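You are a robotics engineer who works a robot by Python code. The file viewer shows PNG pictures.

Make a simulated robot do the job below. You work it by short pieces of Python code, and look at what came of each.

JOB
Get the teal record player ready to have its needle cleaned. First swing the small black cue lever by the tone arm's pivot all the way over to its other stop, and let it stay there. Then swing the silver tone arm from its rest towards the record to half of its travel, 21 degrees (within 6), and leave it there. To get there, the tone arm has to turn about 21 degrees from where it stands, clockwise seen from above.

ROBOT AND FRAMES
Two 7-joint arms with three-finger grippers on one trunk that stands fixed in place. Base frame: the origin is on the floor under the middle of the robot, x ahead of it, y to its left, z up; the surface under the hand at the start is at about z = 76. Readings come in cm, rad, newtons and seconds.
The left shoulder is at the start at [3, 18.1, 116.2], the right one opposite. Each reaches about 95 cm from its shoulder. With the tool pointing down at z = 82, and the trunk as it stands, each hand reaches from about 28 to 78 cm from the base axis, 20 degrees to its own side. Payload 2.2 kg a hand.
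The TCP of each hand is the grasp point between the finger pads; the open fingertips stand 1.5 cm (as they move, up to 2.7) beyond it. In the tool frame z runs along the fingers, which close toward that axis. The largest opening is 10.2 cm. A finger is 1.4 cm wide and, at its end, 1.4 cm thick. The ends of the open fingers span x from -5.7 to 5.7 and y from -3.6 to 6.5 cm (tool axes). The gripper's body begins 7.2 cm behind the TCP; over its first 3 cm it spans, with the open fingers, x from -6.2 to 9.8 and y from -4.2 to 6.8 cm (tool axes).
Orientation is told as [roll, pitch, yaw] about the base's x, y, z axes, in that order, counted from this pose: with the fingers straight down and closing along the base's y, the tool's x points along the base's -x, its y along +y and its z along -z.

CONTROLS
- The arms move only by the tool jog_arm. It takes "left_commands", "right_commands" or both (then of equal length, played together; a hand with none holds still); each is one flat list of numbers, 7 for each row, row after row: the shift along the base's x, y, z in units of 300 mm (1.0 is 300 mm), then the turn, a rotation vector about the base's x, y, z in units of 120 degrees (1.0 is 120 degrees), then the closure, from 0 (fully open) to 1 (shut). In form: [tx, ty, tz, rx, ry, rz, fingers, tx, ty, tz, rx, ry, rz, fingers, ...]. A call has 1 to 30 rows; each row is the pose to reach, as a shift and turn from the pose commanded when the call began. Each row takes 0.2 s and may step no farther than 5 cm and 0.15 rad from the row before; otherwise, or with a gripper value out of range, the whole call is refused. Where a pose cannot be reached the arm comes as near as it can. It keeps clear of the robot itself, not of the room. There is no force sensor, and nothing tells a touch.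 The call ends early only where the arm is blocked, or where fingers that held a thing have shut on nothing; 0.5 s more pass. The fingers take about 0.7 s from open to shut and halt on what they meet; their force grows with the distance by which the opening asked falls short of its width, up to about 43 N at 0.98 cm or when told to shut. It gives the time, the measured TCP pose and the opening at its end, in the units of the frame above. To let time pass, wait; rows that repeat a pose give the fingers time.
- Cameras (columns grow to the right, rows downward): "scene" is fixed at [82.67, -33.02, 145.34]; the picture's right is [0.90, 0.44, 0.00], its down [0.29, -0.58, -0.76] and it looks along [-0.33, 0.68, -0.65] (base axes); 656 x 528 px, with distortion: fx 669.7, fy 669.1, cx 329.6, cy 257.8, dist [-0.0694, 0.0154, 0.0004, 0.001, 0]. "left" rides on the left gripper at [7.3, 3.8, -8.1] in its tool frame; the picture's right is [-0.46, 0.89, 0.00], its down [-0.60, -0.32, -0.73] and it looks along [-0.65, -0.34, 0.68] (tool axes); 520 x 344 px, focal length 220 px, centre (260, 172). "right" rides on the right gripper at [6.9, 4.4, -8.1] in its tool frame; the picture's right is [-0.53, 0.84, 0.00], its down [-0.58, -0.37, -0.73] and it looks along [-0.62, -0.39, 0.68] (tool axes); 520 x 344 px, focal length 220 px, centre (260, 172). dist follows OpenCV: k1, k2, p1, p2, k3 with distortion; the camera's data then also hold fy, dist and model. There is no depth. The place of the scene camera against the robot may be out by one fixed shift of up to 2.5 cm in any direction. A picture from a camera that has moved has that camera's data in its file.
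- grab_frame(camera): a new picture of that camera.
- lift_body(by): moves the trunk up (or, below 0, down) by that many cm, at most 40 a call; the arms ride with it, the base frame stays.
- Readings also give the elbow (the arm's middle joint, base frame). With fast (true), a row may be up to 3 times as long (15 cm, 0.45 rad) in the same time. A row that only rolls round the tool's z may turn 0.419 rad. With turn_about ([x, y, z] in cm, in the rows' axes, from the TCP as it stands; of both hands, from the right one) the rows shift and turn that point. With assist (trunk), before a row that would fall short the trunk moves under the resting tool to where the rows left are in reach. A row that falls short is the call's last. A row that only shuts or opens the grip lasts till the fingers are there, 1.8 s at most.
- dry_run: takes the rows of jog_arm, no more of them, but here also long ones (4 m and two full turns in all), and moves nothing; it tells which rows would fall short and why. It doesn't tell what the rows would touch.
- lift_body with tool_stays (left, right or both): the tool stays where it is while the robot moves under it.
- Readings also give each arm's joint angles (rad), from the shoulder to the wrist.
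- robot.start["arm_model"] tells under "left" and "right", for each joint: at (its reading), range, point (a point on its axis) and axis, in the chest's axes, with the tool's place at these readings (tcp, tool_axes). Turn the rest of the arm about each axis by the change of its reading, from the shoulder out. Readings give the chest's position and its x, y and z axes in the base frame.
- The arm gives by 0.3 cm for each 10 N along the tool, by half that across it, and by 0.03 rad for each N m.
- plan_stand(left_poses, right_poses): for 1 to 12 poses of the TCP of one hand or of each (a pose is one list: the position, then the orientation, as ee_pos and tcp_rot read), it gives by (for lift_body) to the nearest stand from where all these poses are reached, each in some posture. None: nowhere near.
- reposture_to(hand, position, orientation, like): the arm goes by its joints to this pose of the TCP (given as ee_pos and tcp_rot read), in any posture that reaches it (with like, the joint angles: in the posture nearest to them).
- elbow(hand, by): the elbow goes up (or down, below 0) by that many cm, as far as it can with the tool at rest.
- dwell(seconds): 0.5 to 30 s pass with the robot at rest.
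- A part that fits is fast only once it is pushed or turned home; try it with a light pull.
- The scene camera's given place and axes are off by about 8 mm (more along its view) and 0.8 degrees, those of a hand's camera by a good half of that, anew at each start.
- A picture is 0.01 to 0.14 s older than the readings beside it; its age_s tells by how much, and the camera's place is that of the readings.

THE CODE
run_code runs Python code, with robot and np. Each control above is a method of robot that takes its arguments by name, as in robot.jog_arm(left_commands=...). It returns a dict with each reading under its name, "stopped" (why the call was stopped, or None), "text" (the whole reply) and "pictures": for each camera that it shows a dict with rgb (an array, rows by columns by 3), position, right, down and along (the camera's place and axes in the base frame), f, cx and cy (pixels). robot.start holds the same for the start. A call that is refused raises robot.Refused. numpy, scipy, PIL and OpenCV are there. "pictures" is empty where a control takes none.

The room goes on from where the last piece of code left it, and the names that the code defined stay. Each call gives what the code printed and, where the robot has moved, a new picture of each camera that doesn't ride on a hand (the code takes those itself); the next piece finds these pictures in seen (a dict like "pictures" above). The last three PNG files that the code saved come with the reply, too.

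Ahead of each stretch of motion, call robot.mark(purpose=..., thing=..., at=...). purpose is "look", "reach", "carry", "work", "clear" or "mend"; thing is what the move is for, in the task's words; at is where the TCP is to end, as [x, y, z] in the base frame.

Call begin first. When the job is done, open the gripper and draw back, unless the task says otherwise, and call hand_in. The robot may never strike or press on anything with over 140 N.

Request:
begin()

```text
The code runs in /workdir/runs/start0.
time_s: 0.0
left_ee_pos: [52.83, 29.22, 110.12]
left_tcp_rot: [-0.001, 0.001, 0.0]
left_finger_gap: 10.03
left_joint angles: [0.089, 0.333, 0.099, 1.635, -0.4, 1.072, 0.103]
left_elbow: [20.36, 30.95, 146.61]
right_ee_pos: [57.46, -11.64, 105.46]
right_tcp_rot: [0.001, 0.001, 0.003]
right_finger_gap: 9.95
right_joint angles: [-0.187, 0.565, 0.155, 1.501, -0.405, 1.025, 0.417]
right_elbow: [27.77, -22.91, 143.47]
trunk travel left (down, up): [-24.6, 29.4]
chest position: [0.34, 0.04, 116.11]
chest axes: [[1.0, 0.0004, -0.0033], [-0.0004, 1.0, -0.0006], [0.0033, 0.0006, 1.0]]
at 0 s; pictures: scene
```

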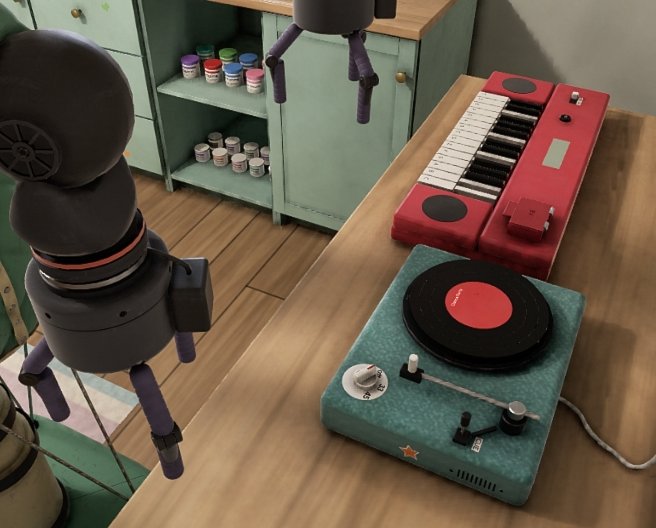

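```python
from PIL import Image
import cv2
print(robot.start.keys())
print(robot.start['arm_model'])
P={}
for c in ['scene','left','right']:
    r=robot.grab_frame(camera=c)
    p=r['pictures'][c]; P[c]=p
    print(c,{k:v for k,v in p.items() if k!='rgb'})
im=Image.fromarray(P['scene']['rgb'])
im.crop((380,330,580,490)).resize((1200,960),Image.BICUBIC).save('a.png')
Image.fromarray(P['left']['rgb']).resize((1040,688),Image.BICUBIC).save('l.png')
Image.fromarray(P['right']['rgb']).resize((1040,688),Image.BICUBIC).save('r.png')
```

```text
dict_keys(['stopped', 'text', 'time_s', 'left_ee_pos', 'left_tcp_rot', 'left_finger_gap', 'left_joint angles', 'left_elbow', 'right_ee_pos', 'right_tcp_rot', 'right_finger_gap', 'right_joint angles', 'right_elbow', 'trunk travel left (down, up)', 'chest position', 'chest axes', 'pictures', 'arm_model'])
{'left': {'at': [0.08988, 0.33353, 0.09983, 1.63572, -0.39916, 1.07216, 0.10297], 'range': [[-2.25147, 2.25147], [-1.46608, 2.05949], [-0.45379, 1.65806], [0.03491, 2.56563], [-2.86234, 2.86234], [-2.00713, 2.00713], [-3.00197, 3.00197]], 'point': [[2.66, 12.32, -15.58], [2.61, 18.06, 0.15], [8.66, 24.63, 16.61], [19.88, 30.85, 30.76], [31.37, 31.16, 28.61], [51.97, 29.05, 17.49], [52.01, 29.05, 10.49]], 'axis': [[-0.0031, 0.3424, 0.9396], [-0.0885, 0.9358, -0.3413], [-0.0885, 0.9358, -0.3413], [-0.0885, 0.9358, -0.3413], [-0.8764, 0.0897, 0.4733], [0.1025, 0.9947, 0.0012], [-0.0058, -0.0006, 1.0]], 'slides': [False, False, False, False, False, False, False], 'tcp': [52.1, 29.06, -5.36], 'tool_axes': [[-1.0, -0.0004, -0.0058], [-0.0004, 1.0, 0.0006], [0.0058, 0.0006, -1.0]]}, 'right': {'at': [-0.18658, 0.56479, 0.15586, 1.50046, -0.40527, 1.02398, 0.41644], 'range': [[-2.25147, 2.25147], [-1.46608, 2.05949], [-0.45379, 1.65806], [0.03491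, 2.56563], [-2.86234, 2.86234], [-2.00713, 2.00713], [-3.00197, 3.00197]], 'point': [[2.66, -12.44, -15.6], [2.61, -18.19, 0.13], [12.41, -21.88, 15.65], [27.31, -23.2, 27.53], [38.23, -20.0, 24.82], [56.65, -11.86, 12.71], [56.69, -11.85, 5.71]], 'axis': [[0.0031, 0.3435, -0.9392], [-0.1866, 0.9229, 0.3369], [-0.1866, 0.9229, 0.3369], [-0.1866, 0.9229, 0.3369], [0.7838, 0.3466, -0.5153], [-0.405, 0.9143, -0.0011], [0.0055, 0.0012, -1.0]], 'slides': [False, False, False, False, False, False, False], 'tcp': [56.78, -11.83, -10.14], 'tool_axes': [[-1.0, -0.0006, -0.0055], [-0.0006, 1.0, 0.0012], [0.0055, 0.0012, -1.0]]}}
scene {'position': array([ 82.67, -33.02, 145.34]), 'right': array([0.8978, 0.4404, 0.    ]), 'down': array([ 0.287 , -0.585 , -0.7585]), 'along': array([-0.3341,  0.681 , -0.6516]), 'f': 669.7, 'cx': 329.6, 'cy': 257.8, 'fy': 669.1, 'dist': array([-0.0694,  0.0154,  0.0004,  0.001 ,  0.    ]), 'model': 'radial', 'age_s': 0.051}
left {'position': array([ 45.51,  33.08, 118.45]), 'right': array([ 0.4646,  0.8855, -0.001 ]), 'down': array([ 0.6039, -0.316 ,  0.7317]), 'along': array([ 0.6476, -0.3406, -0.6816]), 'f': 219.8, 'cx': 260.0, 'cy': 172.0, 'age_s': 0.034}
right {'position': array([ 50.55,  -7.36, 113.64]), 'right': array([ 0.5328,  0.8462, -0.0023]), 'down': array([ 0.5784, -0.3622,  0.731 ]), 'along': array([ 0.6177, -0.3908, -0.6825]), 'f': 219.8, 'cx': 260.0, 'cy': 172.0, 'age_s': 0.045}
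at 0 s; pictures: a.png, l.png, r.png
```

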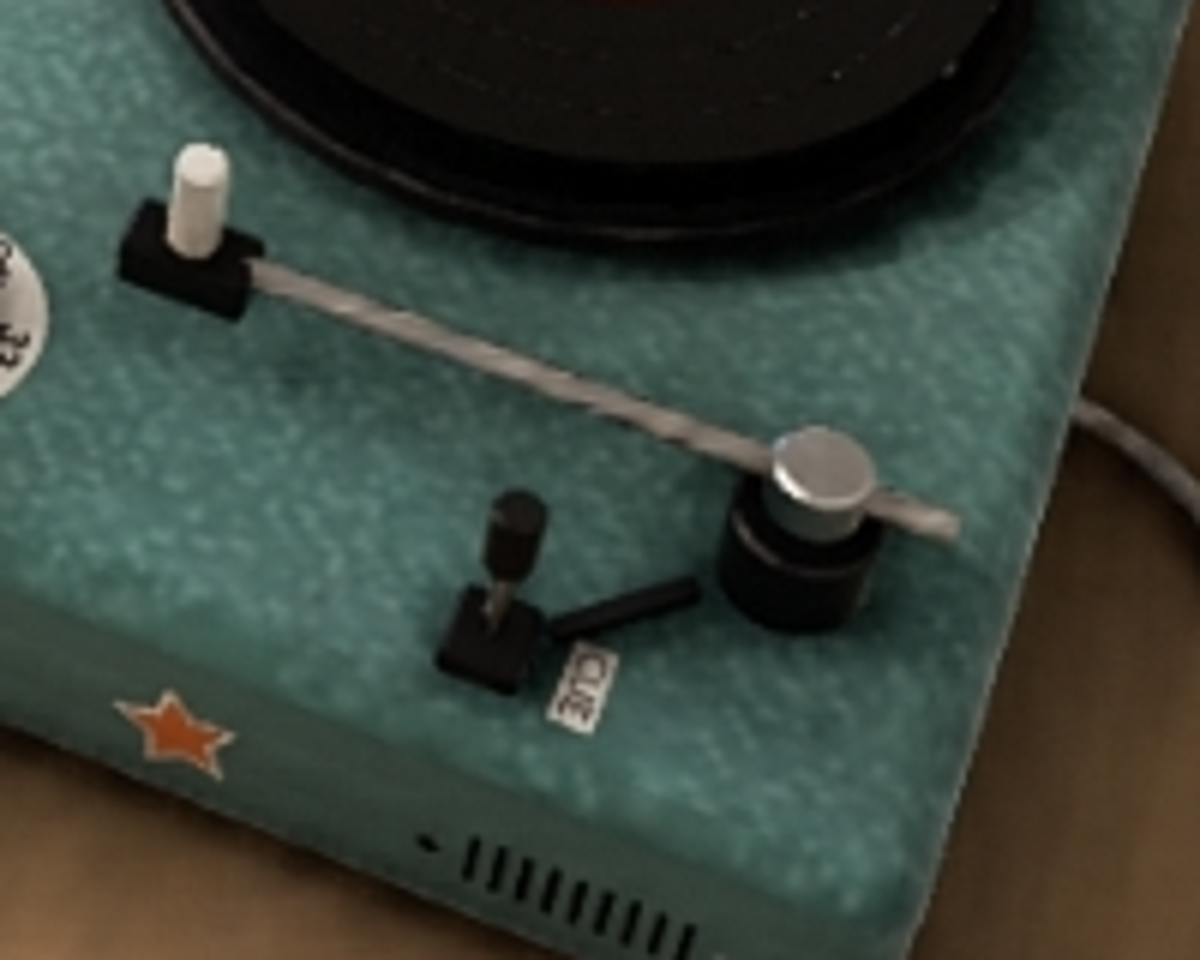

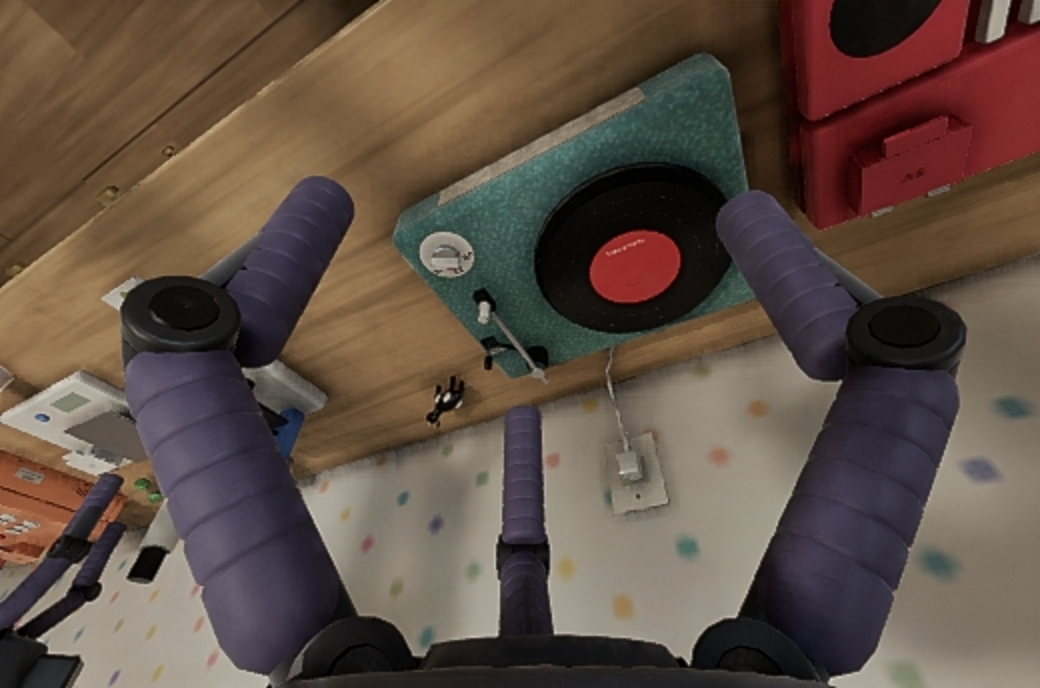

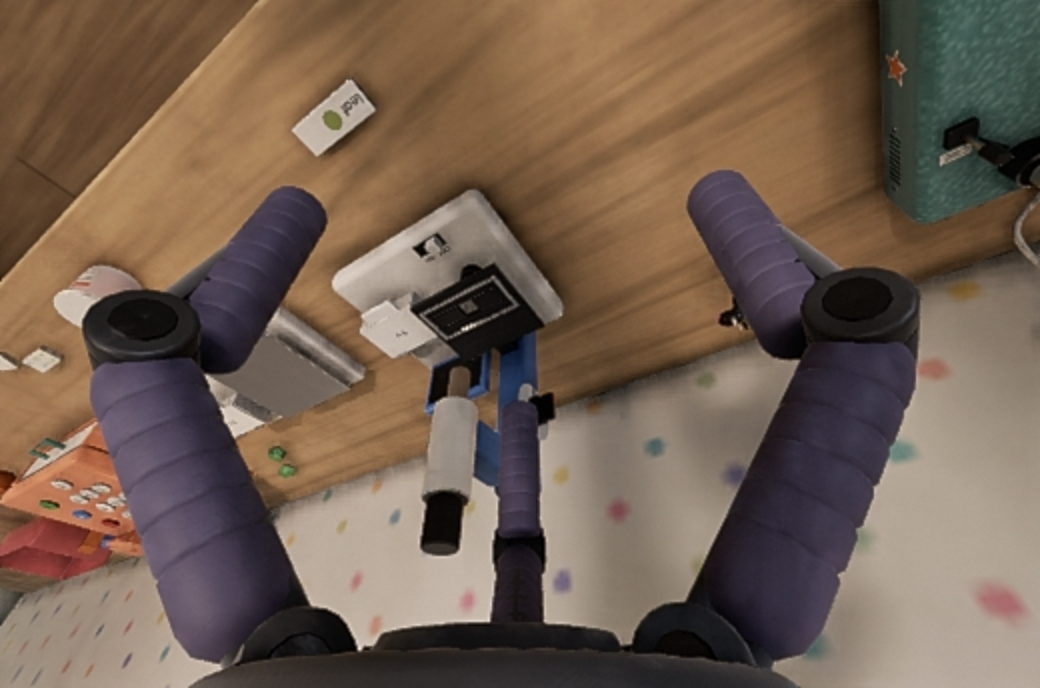

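```python
def crop(p,box,s,name,gamma=1.0):
    a=(255*(p['rgb']/255.)**gamma).astype(np.uint8)
    im=Image.fromarray(a).crop(box); im=im.resize((im.width*s,im.height*s),Image.BICUBIC); im.save(name)
crop(P['left'],(200,110,300,210),10,'l.png',0.7)
crop(P['right'],(430,20,520,120),10,'r.png',0.6)
crop(P['scene'],(440,390,550,470),11,'a.png',0.6)
```

```text
at 0 s; pictures: l.png, r.png, a.png
```

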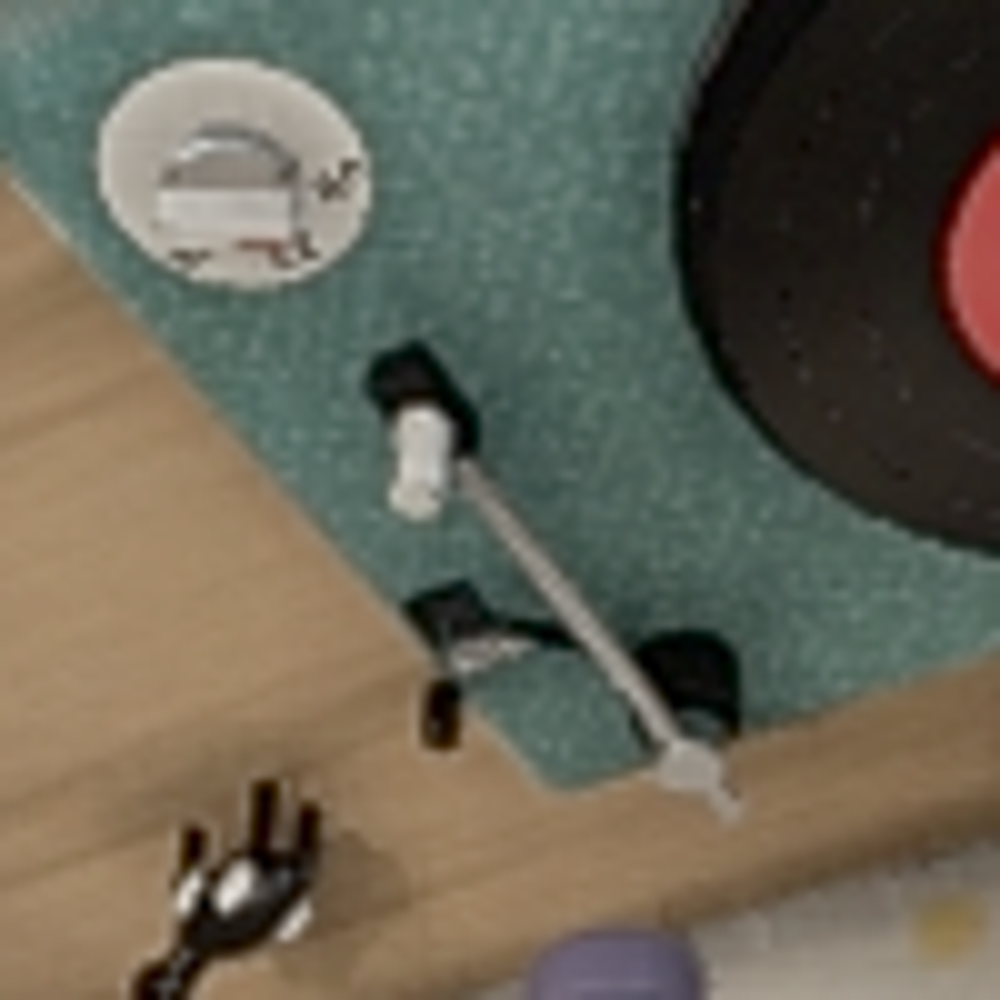

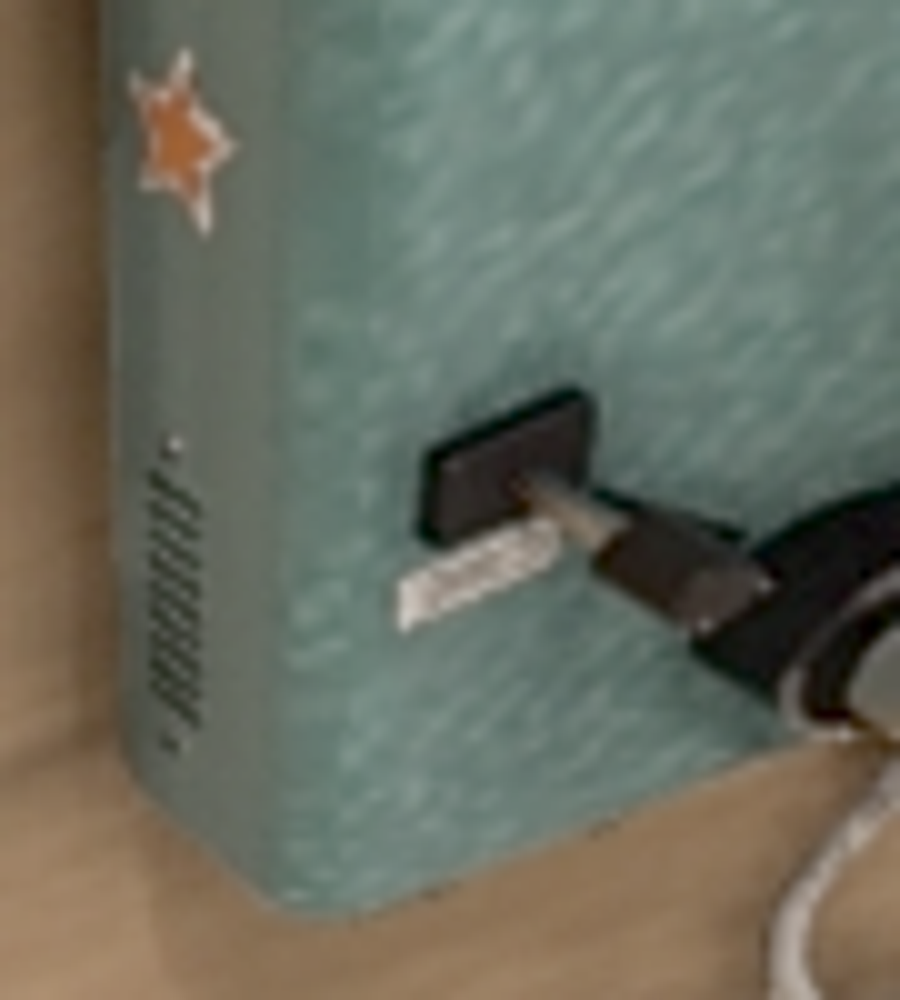

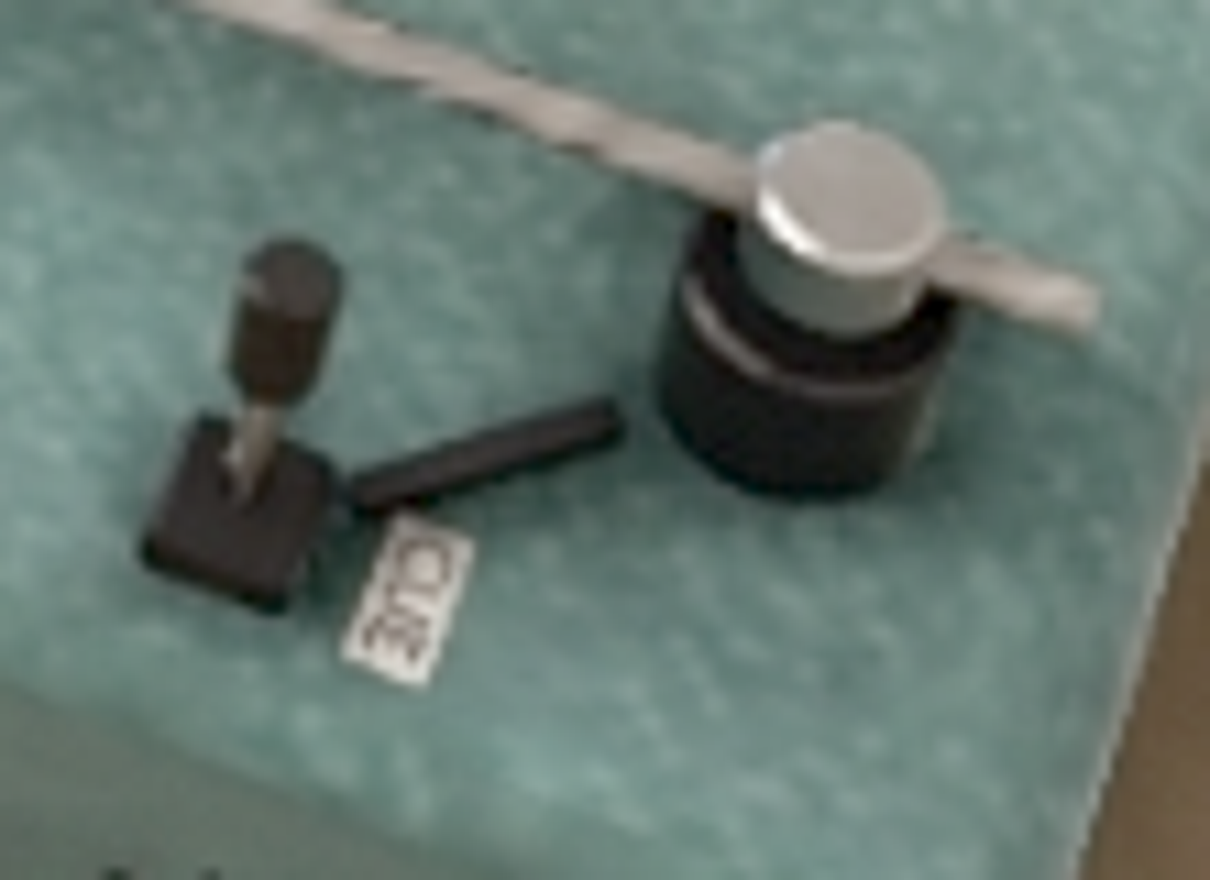

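```python
def ray(p,uv):
    u,v=uv
    fy=p.get('fy',p['f'])
    if 'dist' in p:
        K=np.array([[p['f'],0,p['cx']],[0,fy,p['cy']],[0,0,1]])
        x,y=cv2.undistortPoints(np.array([[[u,v]]],float),K,np.array(p['dist']))[0,0]
    else: x,y=(u-p['cx'])/p['f'],(v-p['cy'])/fy
    d=x*np.array(p['right'])+y*np.array(p['down'])+np.array(p['along'])
    return np.array(p['position'],float),d/np.linalg.norm(d)
def proj(p,X):
    d=np.array(X,float)-p['position']
    c=np.array([d@p['right'],d@p['down'],d@p['along']])
    x,y=c[0]/c[2],c[1]/c[2]
    if 'dist' in p:
        k1,k2,p1,p2,k3=p['dist']; r2=x*x+y*y
        s=1+k1*r2+k2*r2*r2+k3*r2**3
        x,y=x*s+2*p1*x*y+p2*(r2+2*x*x), y*s+p1*(r2+2*y*y)+2*p2*x*y
    return np.array([p['f']*x+p['cx'],p.get('fy',p['f'])*y+p['cy']])
def tri(obs):
    A=np.zeros((3,3));b=np.zeros(3);R=[]
    for p,uv in obs:
        o,d=ray(p,uv);M=np.eye(3)-np.outer(d,d);A+=M;b+=M@o;R.append((o,M))
    X=np.linalg.solve(A,b)
    return X.round(2),[round(float(np.linalg.norm(M@(X-o))),2) for o,M in R]
def onz(p,uv,z):
    o,d=ray(p,uv);return (o+d*(z-o[2])/d[2]).round(2)
L=lambda x,y:(P['left'],(200+x/10-.5,110+y/10-.5))
R_=lambda x,y:(P['right'],(430+x/10-.5,20+y/10-.5))
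S=lambda x,y:(P['scene'],(440+x/11-.5,390+y/11-.5))
S6=lambda x,y:(P['scene'],(380+x/6-.5,330+y/6-.5))
F={'knobtop':[L(440,738),R_(730,600),S(292,278)],
'root':[L(447,620),R_(522,482),S(240,500)],
'cue':[L(485,655),R_(480,572),S(410,603)],
'star':[R_(180,143),S6(178,735)],
'pivtop':[L(693,768),S(850,195)],
'posttop':[L(417,500),S6(202,165)],
'postbot':[L(425,415),S6(193,243)],
'tail':[L(735,815),S(1095,305)],
'label':[(P['left'],(317.5,132.5)),(P['scene'],(478.5,305))],
'dial':[L(236,172),(P['scene'],(365,381.5))],
}
for k,o in F.items():
    print(k,tri(o))
    if len(o)==3: print('    LR',tri(o[:2]),'LS',tri([o[0],o[2]]),'RS',tri(o[1:]))
```

```text
knobtop (array([77.07, 11.94, 86.44]), [0.38, 0.21, 0.26])
    LR (array([77.45, 11.97, 86.19]), [0.22, 0.22]) LS (array([77.05, 12.03, 86.58]), [0.3, 0.3]) RS (array([76.84, 11.69, 86.57]), [0.07, 0.07])
root (array([77.07, 11.89, 82.77]), [0.4, 0.23, 0.26])
    LR (array([77.47, 11.91, 82.47]), [0.24, 0.24]) LS (array([77.05, 11.98, 82.93]), [0.31, 0.31]) RS (array([76.83, 11.64, 82.92]), [0.09, 0.09])
cue (array([78.9 , 11.83, 82.26]), [0.47, 0.3, 0.23])
    LR (array([79.26, 11.86, 81.99]), [0.35, 0.35]) LS (array([78.93, 11.9 , 82.48]), [0.33, 0.33]) RS (array([78.67, 11.7 , 82.2 ]), [0.1, 0.1])
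star (array([71.85,  9.48, 79.3 ]), [0.06, 0.06])
pivtop (array([81.66, 16.13, 85.65]), [0.29, 0.29])
posttop (array([69.43, 16.09, 87.85]), [0.34, 0.34])
postbot (array([69.41, 16.15, 85.49]), [0.32, 0.32])
tail (array([84.16, 16.1 , 85.33]), [0.25, 0.25])
label (array([72.95, 30.82, 84.47]), [0.15, 0.15])
dial (array([64.43, 14.55, 82.44]), [0.38, 0.38])
at 0 s; pictures: none, as the robot has not moved
```

```python
fr=[robot.grab_frame(camera='scene')['pictures']['scene']['rgb'].astype(float) for _ in range(6)]
print(np.abs(fr[0]-fr[1]).mean())
avg=np.mean(fr,0)
def enh(a,box,s,name,hi=110):
    c=a[box[1]:box[3],box[0]:box[2]].astype(np.float32)
    c=cv2.resize(c,None,fx=s,fy=s,interpolation=cv2.INTER_CUBIC)
    Image.fromarray((255*np.clip(c/hi,0,1)**0.7).astype(np.uint8)).save(name)
enh(avg,(445,405,505,457),18,'a.png')
fr=[robot.grab_frame(camera='right')['pictures']['right']['rgb'].astype(float) for _ in range(6)]
enh(np.mean(fr,0),(462,48,520,98),18,'r.png')
for xy in [(205,415),(335,460),(280,595),(145,545),(240,500)]:
    print(onz(*S(*xy),82.9))
for xy in [(355,495),(615,410)]:
    print('bar',onz(*S(*xy),82.6))
for xy in [(435,460),(585,400),(590,480),(440,545),(522,482)]:
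    print(onz(*R_(*xy),82.9))
for pitch in [0,-0.2,-0.4]:
    print(pitch,robot.plan_stand(left_poses=[[77,12,86,0,pitch,0],[80,12,85,0,pitch,0],[74,12,85,0,pitch,0],[69.4,16.1,87,0,pitch,0]])['text'])
```

```text
0.8368584857723578
[76.19 12.58 82.9 ]
[77.54 12.63 82.9 ]
[77.53 10.86 82.9 ]
[76.14 10.84 82.9 ]
[76.83 11.76 82.9 ]
bar [77.83 12.53 82.6 ]
bar [79.91 14.67 82.6 ]
[75.81 10.53 82.9 ]
[75.93 12.16 82.9 ]
[77.25 12.32 82.9 ]
[77.24 10.67 82.9 ]
[76.79 11.55 82.9 ]
0 by: None
-0.2 by: None
-0.4 by: -10.0
at 0 s; pictures: scene, a.png, r.png
```

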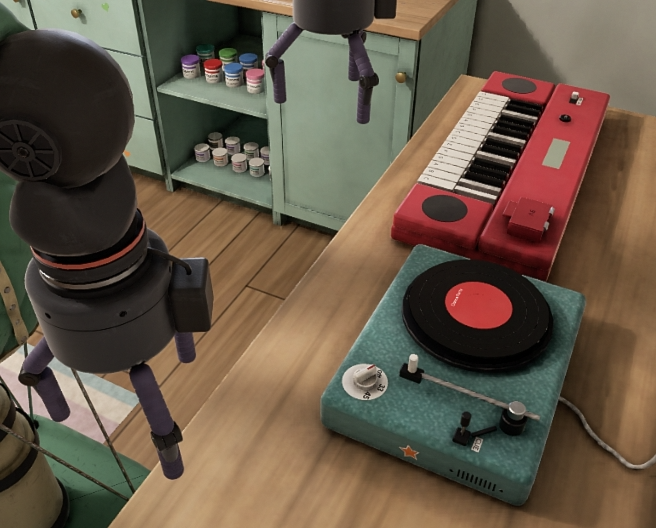

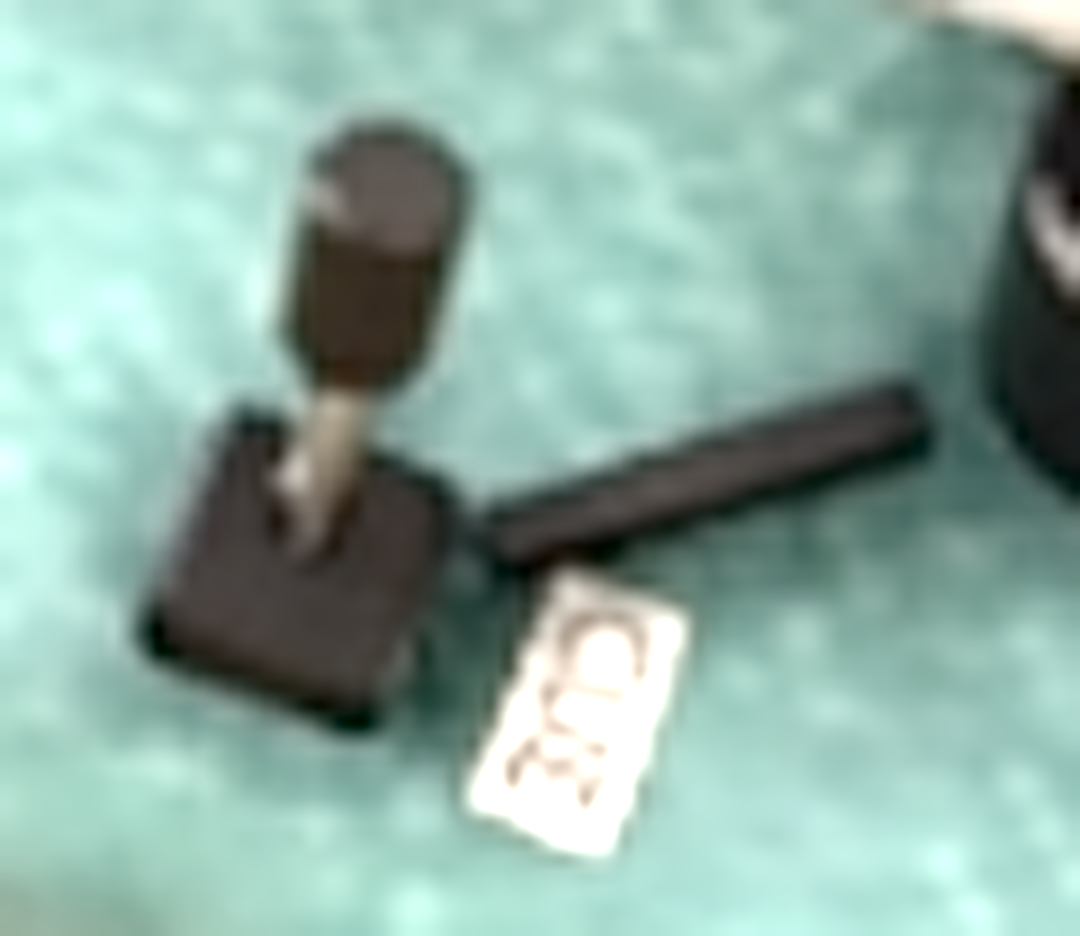

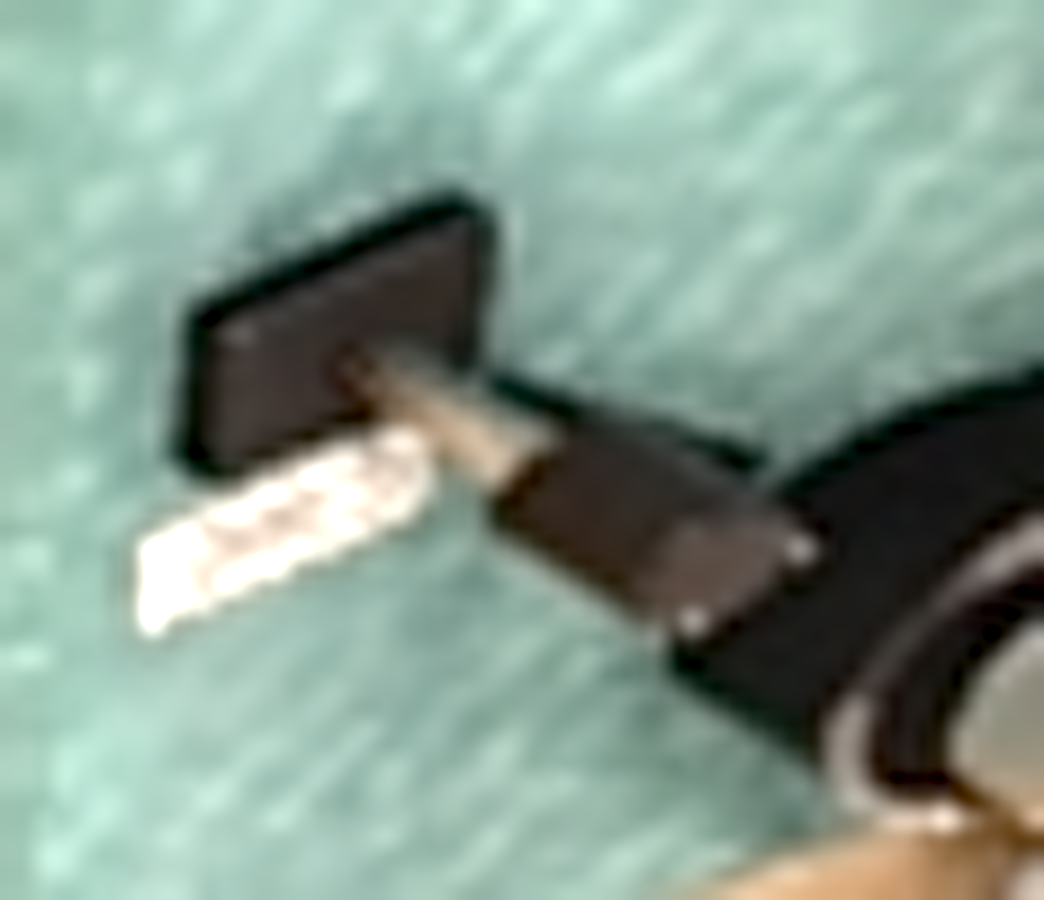

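```python
from scipy.spatial.transform import Rotation as Rot, Slerp
R0=np.diag([-1.,1,-1])
cmd={'p':np.array(robot.start['left_ee_pos'],float),'R':Rot.from_euler('xyz',robot.start['left_tcp_rot']),'g':0.0}
def ori(pitch,yaw): return Rot.from_euler('y',pitch,degrees=True)*Rot.from_euler('z',yaw,degrees=True)
def rows(ps):
    out=[]
    for p,R,g in ps:
        out+=list((np.array(p)-cmd['p'])/30)+list((R*cmd['R'].inv()).as_rotvec()/np.radians(120))+[g]
    return [float(x) for x in out]
for yaw in [30,-90]:
  for pit in [0,-10,-15,-20,-25,-30]:
    for p in ([76.3,11.8,87],[75,11.8,92]):
        r=robot.dry_run(left_commands=rows([(p,ori(pit,yaw),0.5)]))
        print(yaw,pit,p,r['text'][:300].replace('\n',' | '))
```

```text
30 0 [76.3, 11.8, 87] left hand would fall short: row 1 (row 1: the arm is stretched; short by 1.5 cm and 0.017 rad; no clear posture reaches the last pose from here; it does with the tool turned by [0.262, -0.454, 0.0] rad about the base axes; with assist the robot looks for a place from which the rows are in reach)
30 0 [75, 11.8, 92] every row is in reach
30 -10 [76.3, 11.8, 87] every row is in reach
30 -10 [75, 11.8, 92] every row is in reach
30 -15 [76.3, 11.8, 87] every row is in reach
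30 -15 [75, 11.8, 92] every row is in reach
30 -20 [76.3, 11.8, 87] every row is in reach
30 -20 [75, 11.8, 92] every row is in reach
30 -25 [76.3, 11.8, 87] every row is in reach
30 -25 [75, 11.8, 92] every row is in reach
30 -30 [76.3, 11.8, 87] every row is in reach
30 -30 [75, 11.8, 92] every row is in reach
-90 0 [76.3, 11.8, 87] left hand would fall short: row 1 (row 1: the arm is stretched; short by 1.5 cm and 0.052 rad; no clear posture reaches the last pose from here; it does with the tool turned by [0.367, -0.367, 0.0] rad about the base axes; with assist the robot looks for a place from which the rows are in reach)
-90 0 [75, 11.8, 92] every row is in reach
-90 -10 [76.3, 11.8, 87] every row is in reach
-90 -10 [75, 11.8, 92] every row is in reach
-90 -15 [76.3, 11.8, 87] every row is in reach
-90 -15 [75, 11.8, 92] every row is in reach
-90 -20 [76.3, 11.8, 87] every row is in reach
-90 -20 [75, 11.8, 92] every row is in reach
-90 -25 [76.3, 11.8, 87] every row is in reach
-90 -25 [75, 11.8, 92] every row is in reach
-90 -30 [76.3, 11.8, 87] every row is in reach
-90 -30 [75, 11.8, 92] every row is in reach
at 0 s; pictures: scene
```

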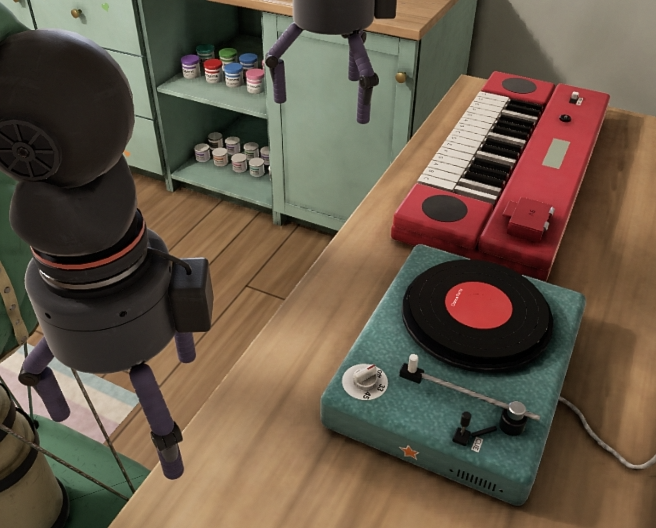

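```python
def play(ps):
    r=robot.jog_arm(left_commands=rows(ps))
    cmd['p'],cmd['R'],cmd['g']=np.array(ps[-1][0],float),ps[-1][1],ps[-1][2]
    print('stopped',r['stopped'],'| cmd',cmd['p'].round(2),cmd['R'].as_euler('xyz').round(3),'| got',r['left_ee_pos'],r['left_tcp_rot'],'gap',r['left_finger_gap'],'t',r['time_s'])
    return r
def line(p,R,g,n):
    sl=Slerp([0,1],Rot.concatenate([cmd['R'],R]));ps=[]
    for i in range(1,n+1):
        t=i/n;s=t*t*(3-2*t)
        ps.append((cmd['p']+(np.array(p)-cmd['p'])*s,sl(s),cmd['g']+(g-cmd['g'])*t))
    return ps
goal=[74.9,11.8,92.5]
robot.mark(purpose='reach',thing='cue lever',at=goal)
r=play(line(goal,ori(-15,30),0.72,12))
print(r['text'])
r1=robot.grab_frame(camera='left');L1=r1['pictures']['left']
crop(L1,(0,0,520,344),2,'l.png',0.7)
u,v=proj(L1,[77,11.8,84.5]).astype(int);print(u,v)
crop(L1,(u-60,v-50,u+60,v+50),9,'a.png',0.55)
```

```text
stopped None | cmd [74.9 11.8 92.5] [-0.133 -0.226  0.539] | got [74.66, 11.75, 92.74] [-0.132, -0.227, 0.536] gap 2.58 t 3.8
time_s: 3.8
left_ee_pos: [74.66, 11.75, 92.74]
left_tcp_rot: [-0.132, -0.227, 0.536]
left_finger_gap: 2.58
left_joint angles: [-0.087, 1.038, 0.136, 0.995, -0.522, 0.792, 0.899]
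left_elbow: [37.88, 19.55, 129.67]
right_ee_pos: [57.49, -11.71, 105.58]
right_tcp_rot: [0.001, 0.001, 0.003]
right_finger_gap: 9.95
right_joint angles: [-0.187, 0.564, 0.155, 1.501, -0.405, 1.025, 0.417]
right_elbow: [27.63, -23.26, 143.28]
left joints allow a turn about the tool's z of: [3.84, -2.094]
trunk travel left (down, up): [-24.6, 29.4]
chest position: [0.4, 0.0, 116.12]
chest axes: [[1.0, 0.0, -0.004], [0.0, 1.0, 0.0001], [0.004, -0.0001, 1.0]]
259 89
at 4 s; pictures: scene, l.png, a.png
```

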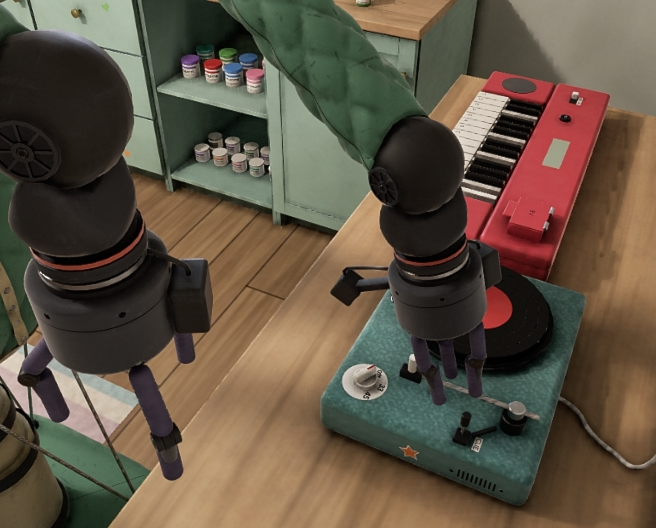

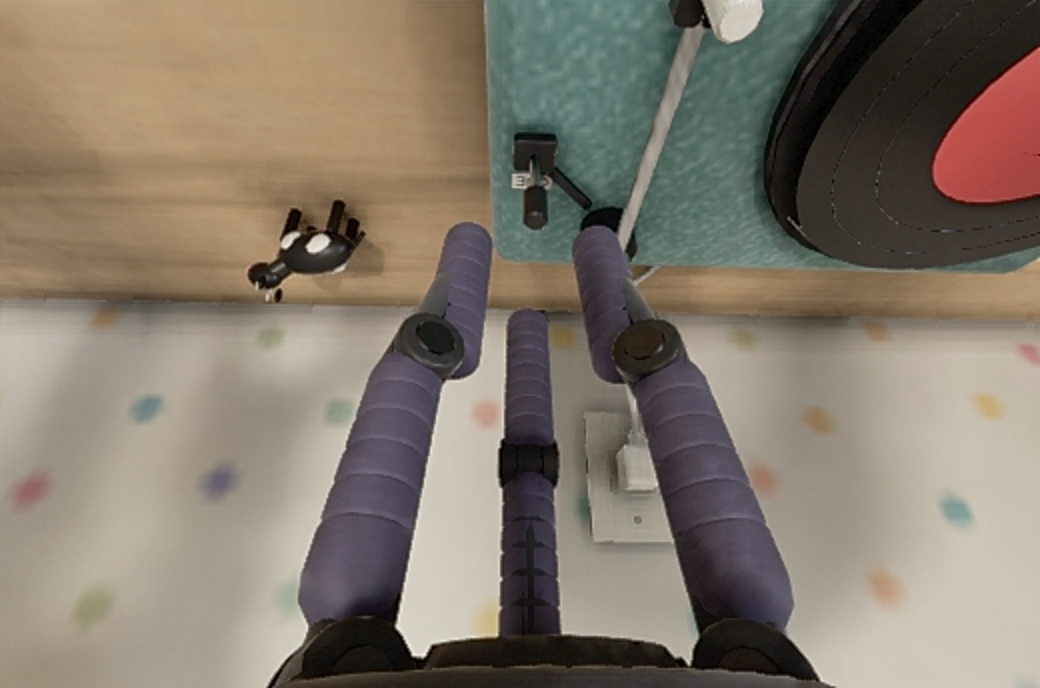

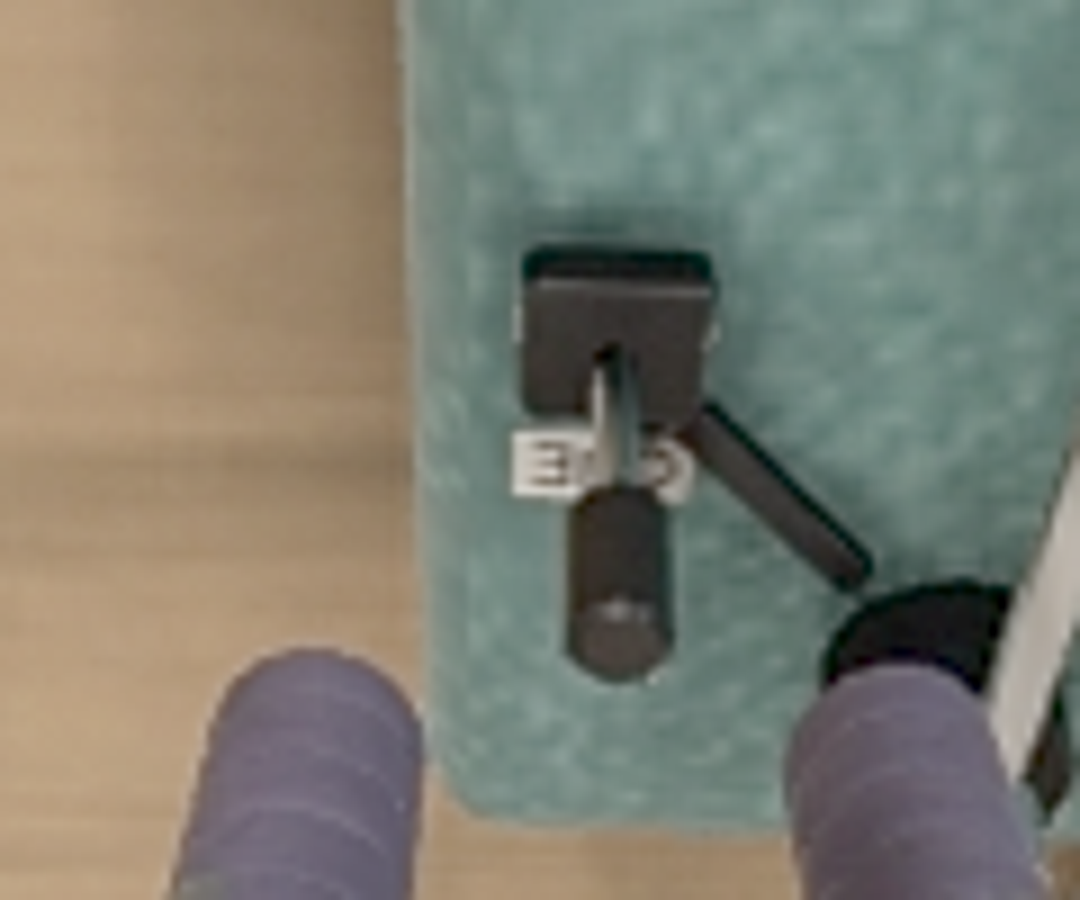

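```python
def avgf(c,n=6):
    ps=[robot.grab_frame(camera=c)['pictures'][c] for _ in range(n)]
    p=dict(ps[-1]);p['rgb']=np.mean([q['rgb'].astype(float) for q in ps],0);return p
L1=avgf('left');S1=avgf('scene');Rr1=avgf('right')
enh(L1['rgb'],(243,58,303,120),16,'l.png',150)
crop(S1,(400,340,550,460),8,'a.png',0.6)
def tcp(r): return np.array(r['left_ee_pos'],float),Rot.from_euler('xyz',r['left_tcp_rot']).as_matrix()@R0
def tips(r,ext=2.0):
    p,M=tcp(r);rad=r['left_finger_gap']/2+0.7
    return [p+M@np.array([rad*np.cos(a),rad*np.sin(a),ext]) for a in np.radians([90,210,330])]
for t in tips(r1): print(t.round(2),proj(L1,t)*2,(proj(S1,t)-[400,340]+.5)*8)
print({k:v for k,v in L1.items() if k!='rgb'})
```

```text
Traceback (most recent call last):
  File "code7", line 12, in <module>
    for t in tips(r1): print(t.round(2),proj(L1,t)*2,(proj(S1,t)-[400,340]+.5)*8)
             ~~~~^^^^
  File "code7", line 10, in tips
    p,M=tcp(r);rad=r['left_finger_gap']/2+0.7
        ~~~^^^
  File "code7", line 8, in tcp
    def tcp(r): return np.array(r['left_ee_pos'],float),Rot.from_euler('xyz',r['left_tcp_rot']).as_matrix()@R0
                                ~^^^^^^^^^^^^^^^
KeyError: 'left_ee_pos'
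at 4 s; pictures: l.png, a.png
```

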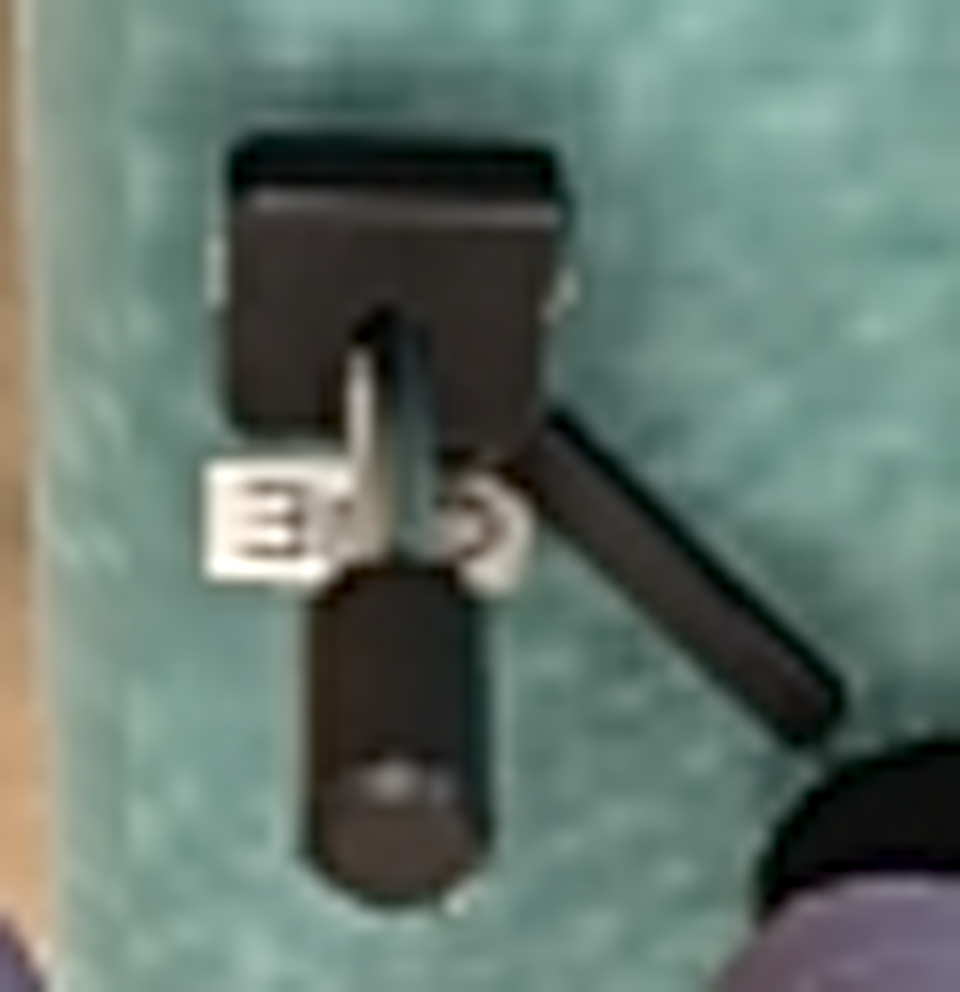

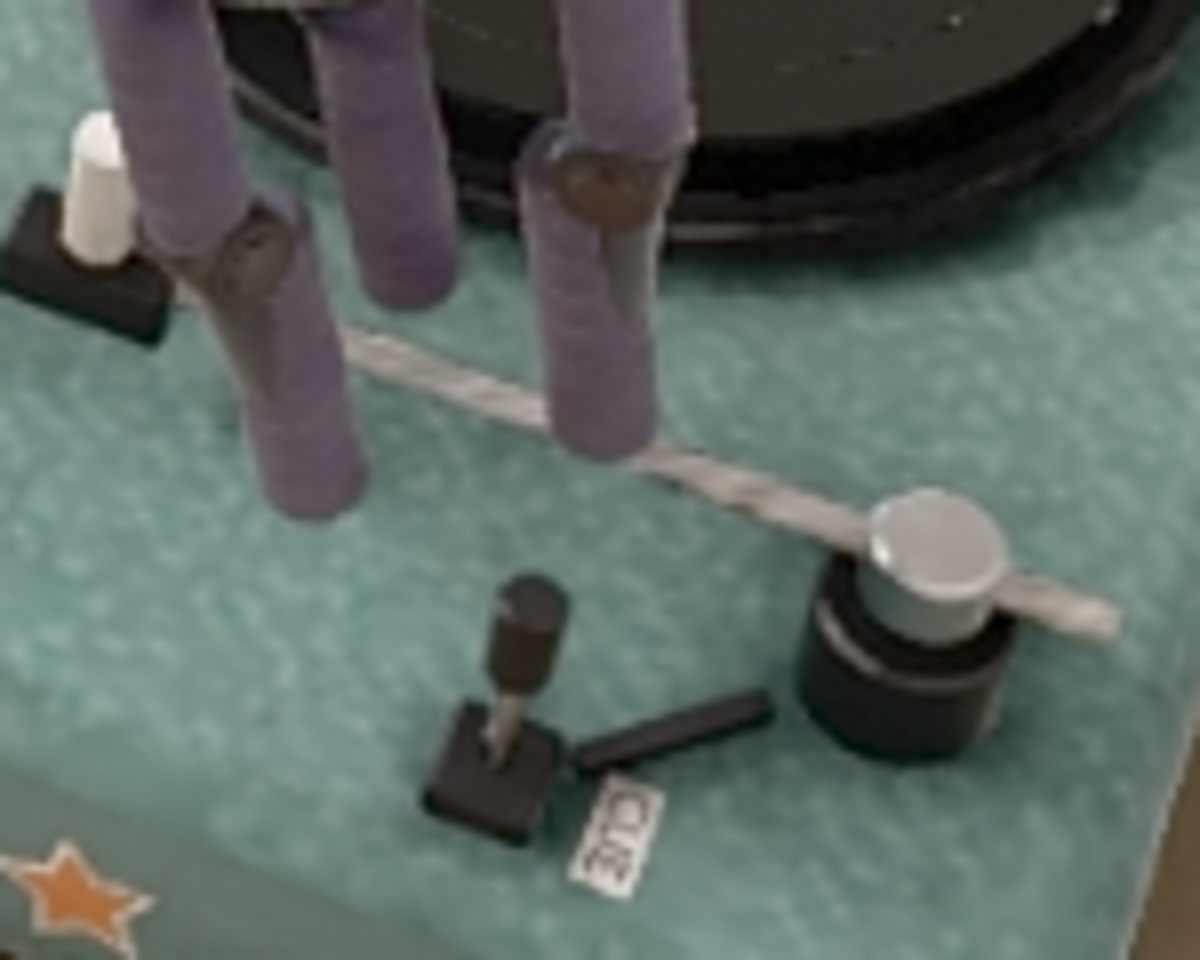

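```python
r1=r
for ext in (2.0,2.7):
  for t in tips(r1,ext): print(ext,t.round(2),((proj(L1,t)+.5)*2).round(),((proj(S1,t)-[400,340]+.5)*8).round())
print({k:v for k,v in L1.items() if k!='rgb'})
for t in tips(robot.start,0.8): print(t.round(2),((proj(P['left'],t)+.5)*2).round(),proj(P['scene'],t).round(1))
crop(L1,(200,90,340,210),8,'l.png',0.6)
crop(Rr1,(0,0,520,344),2,'r.png',0.7)
```

```text
2.0 [74.22 13.48 90.55] [582. 257.] [422. 253.]
2.0 [77.1  11.75 91.32] [517. 330.] [602. 386.]
2.0 [74.21 10.03 90.55] [458. 253.] [335. 442.]
2.7 [74.4  13.48 89.88] [579. 242.] [428. 291.]
2.7 [77.28 11.75 90.65] [517. 316.] [608. 424.]
2.7 [74.39 10.03 89.87] [460. 238.] [342. 480.]
{'position': array([64.6 , 11.47, 98.52]), 'right': array([-0.0381,  0.9993, -0.0076]), 'down': array([0.4694, 0.0247, 0.8827]), 'along': array([ 0.8821,  0.0301, -0.47  ]), 'f': 219.8, 'cx': 260.0, 'cy': 172.0, 'age_s': 0.055}
[ 52.83  34.93 109.31] [736. 224.] [355.9  82.5]
[ 57.78  26.36 109.32] [515. 421.] [364.8 123.3]
[ 47.88  26.36 109.33] [309. 208.] [284.8 104.3]
at 4 s; pictures: l.png, r.png
```

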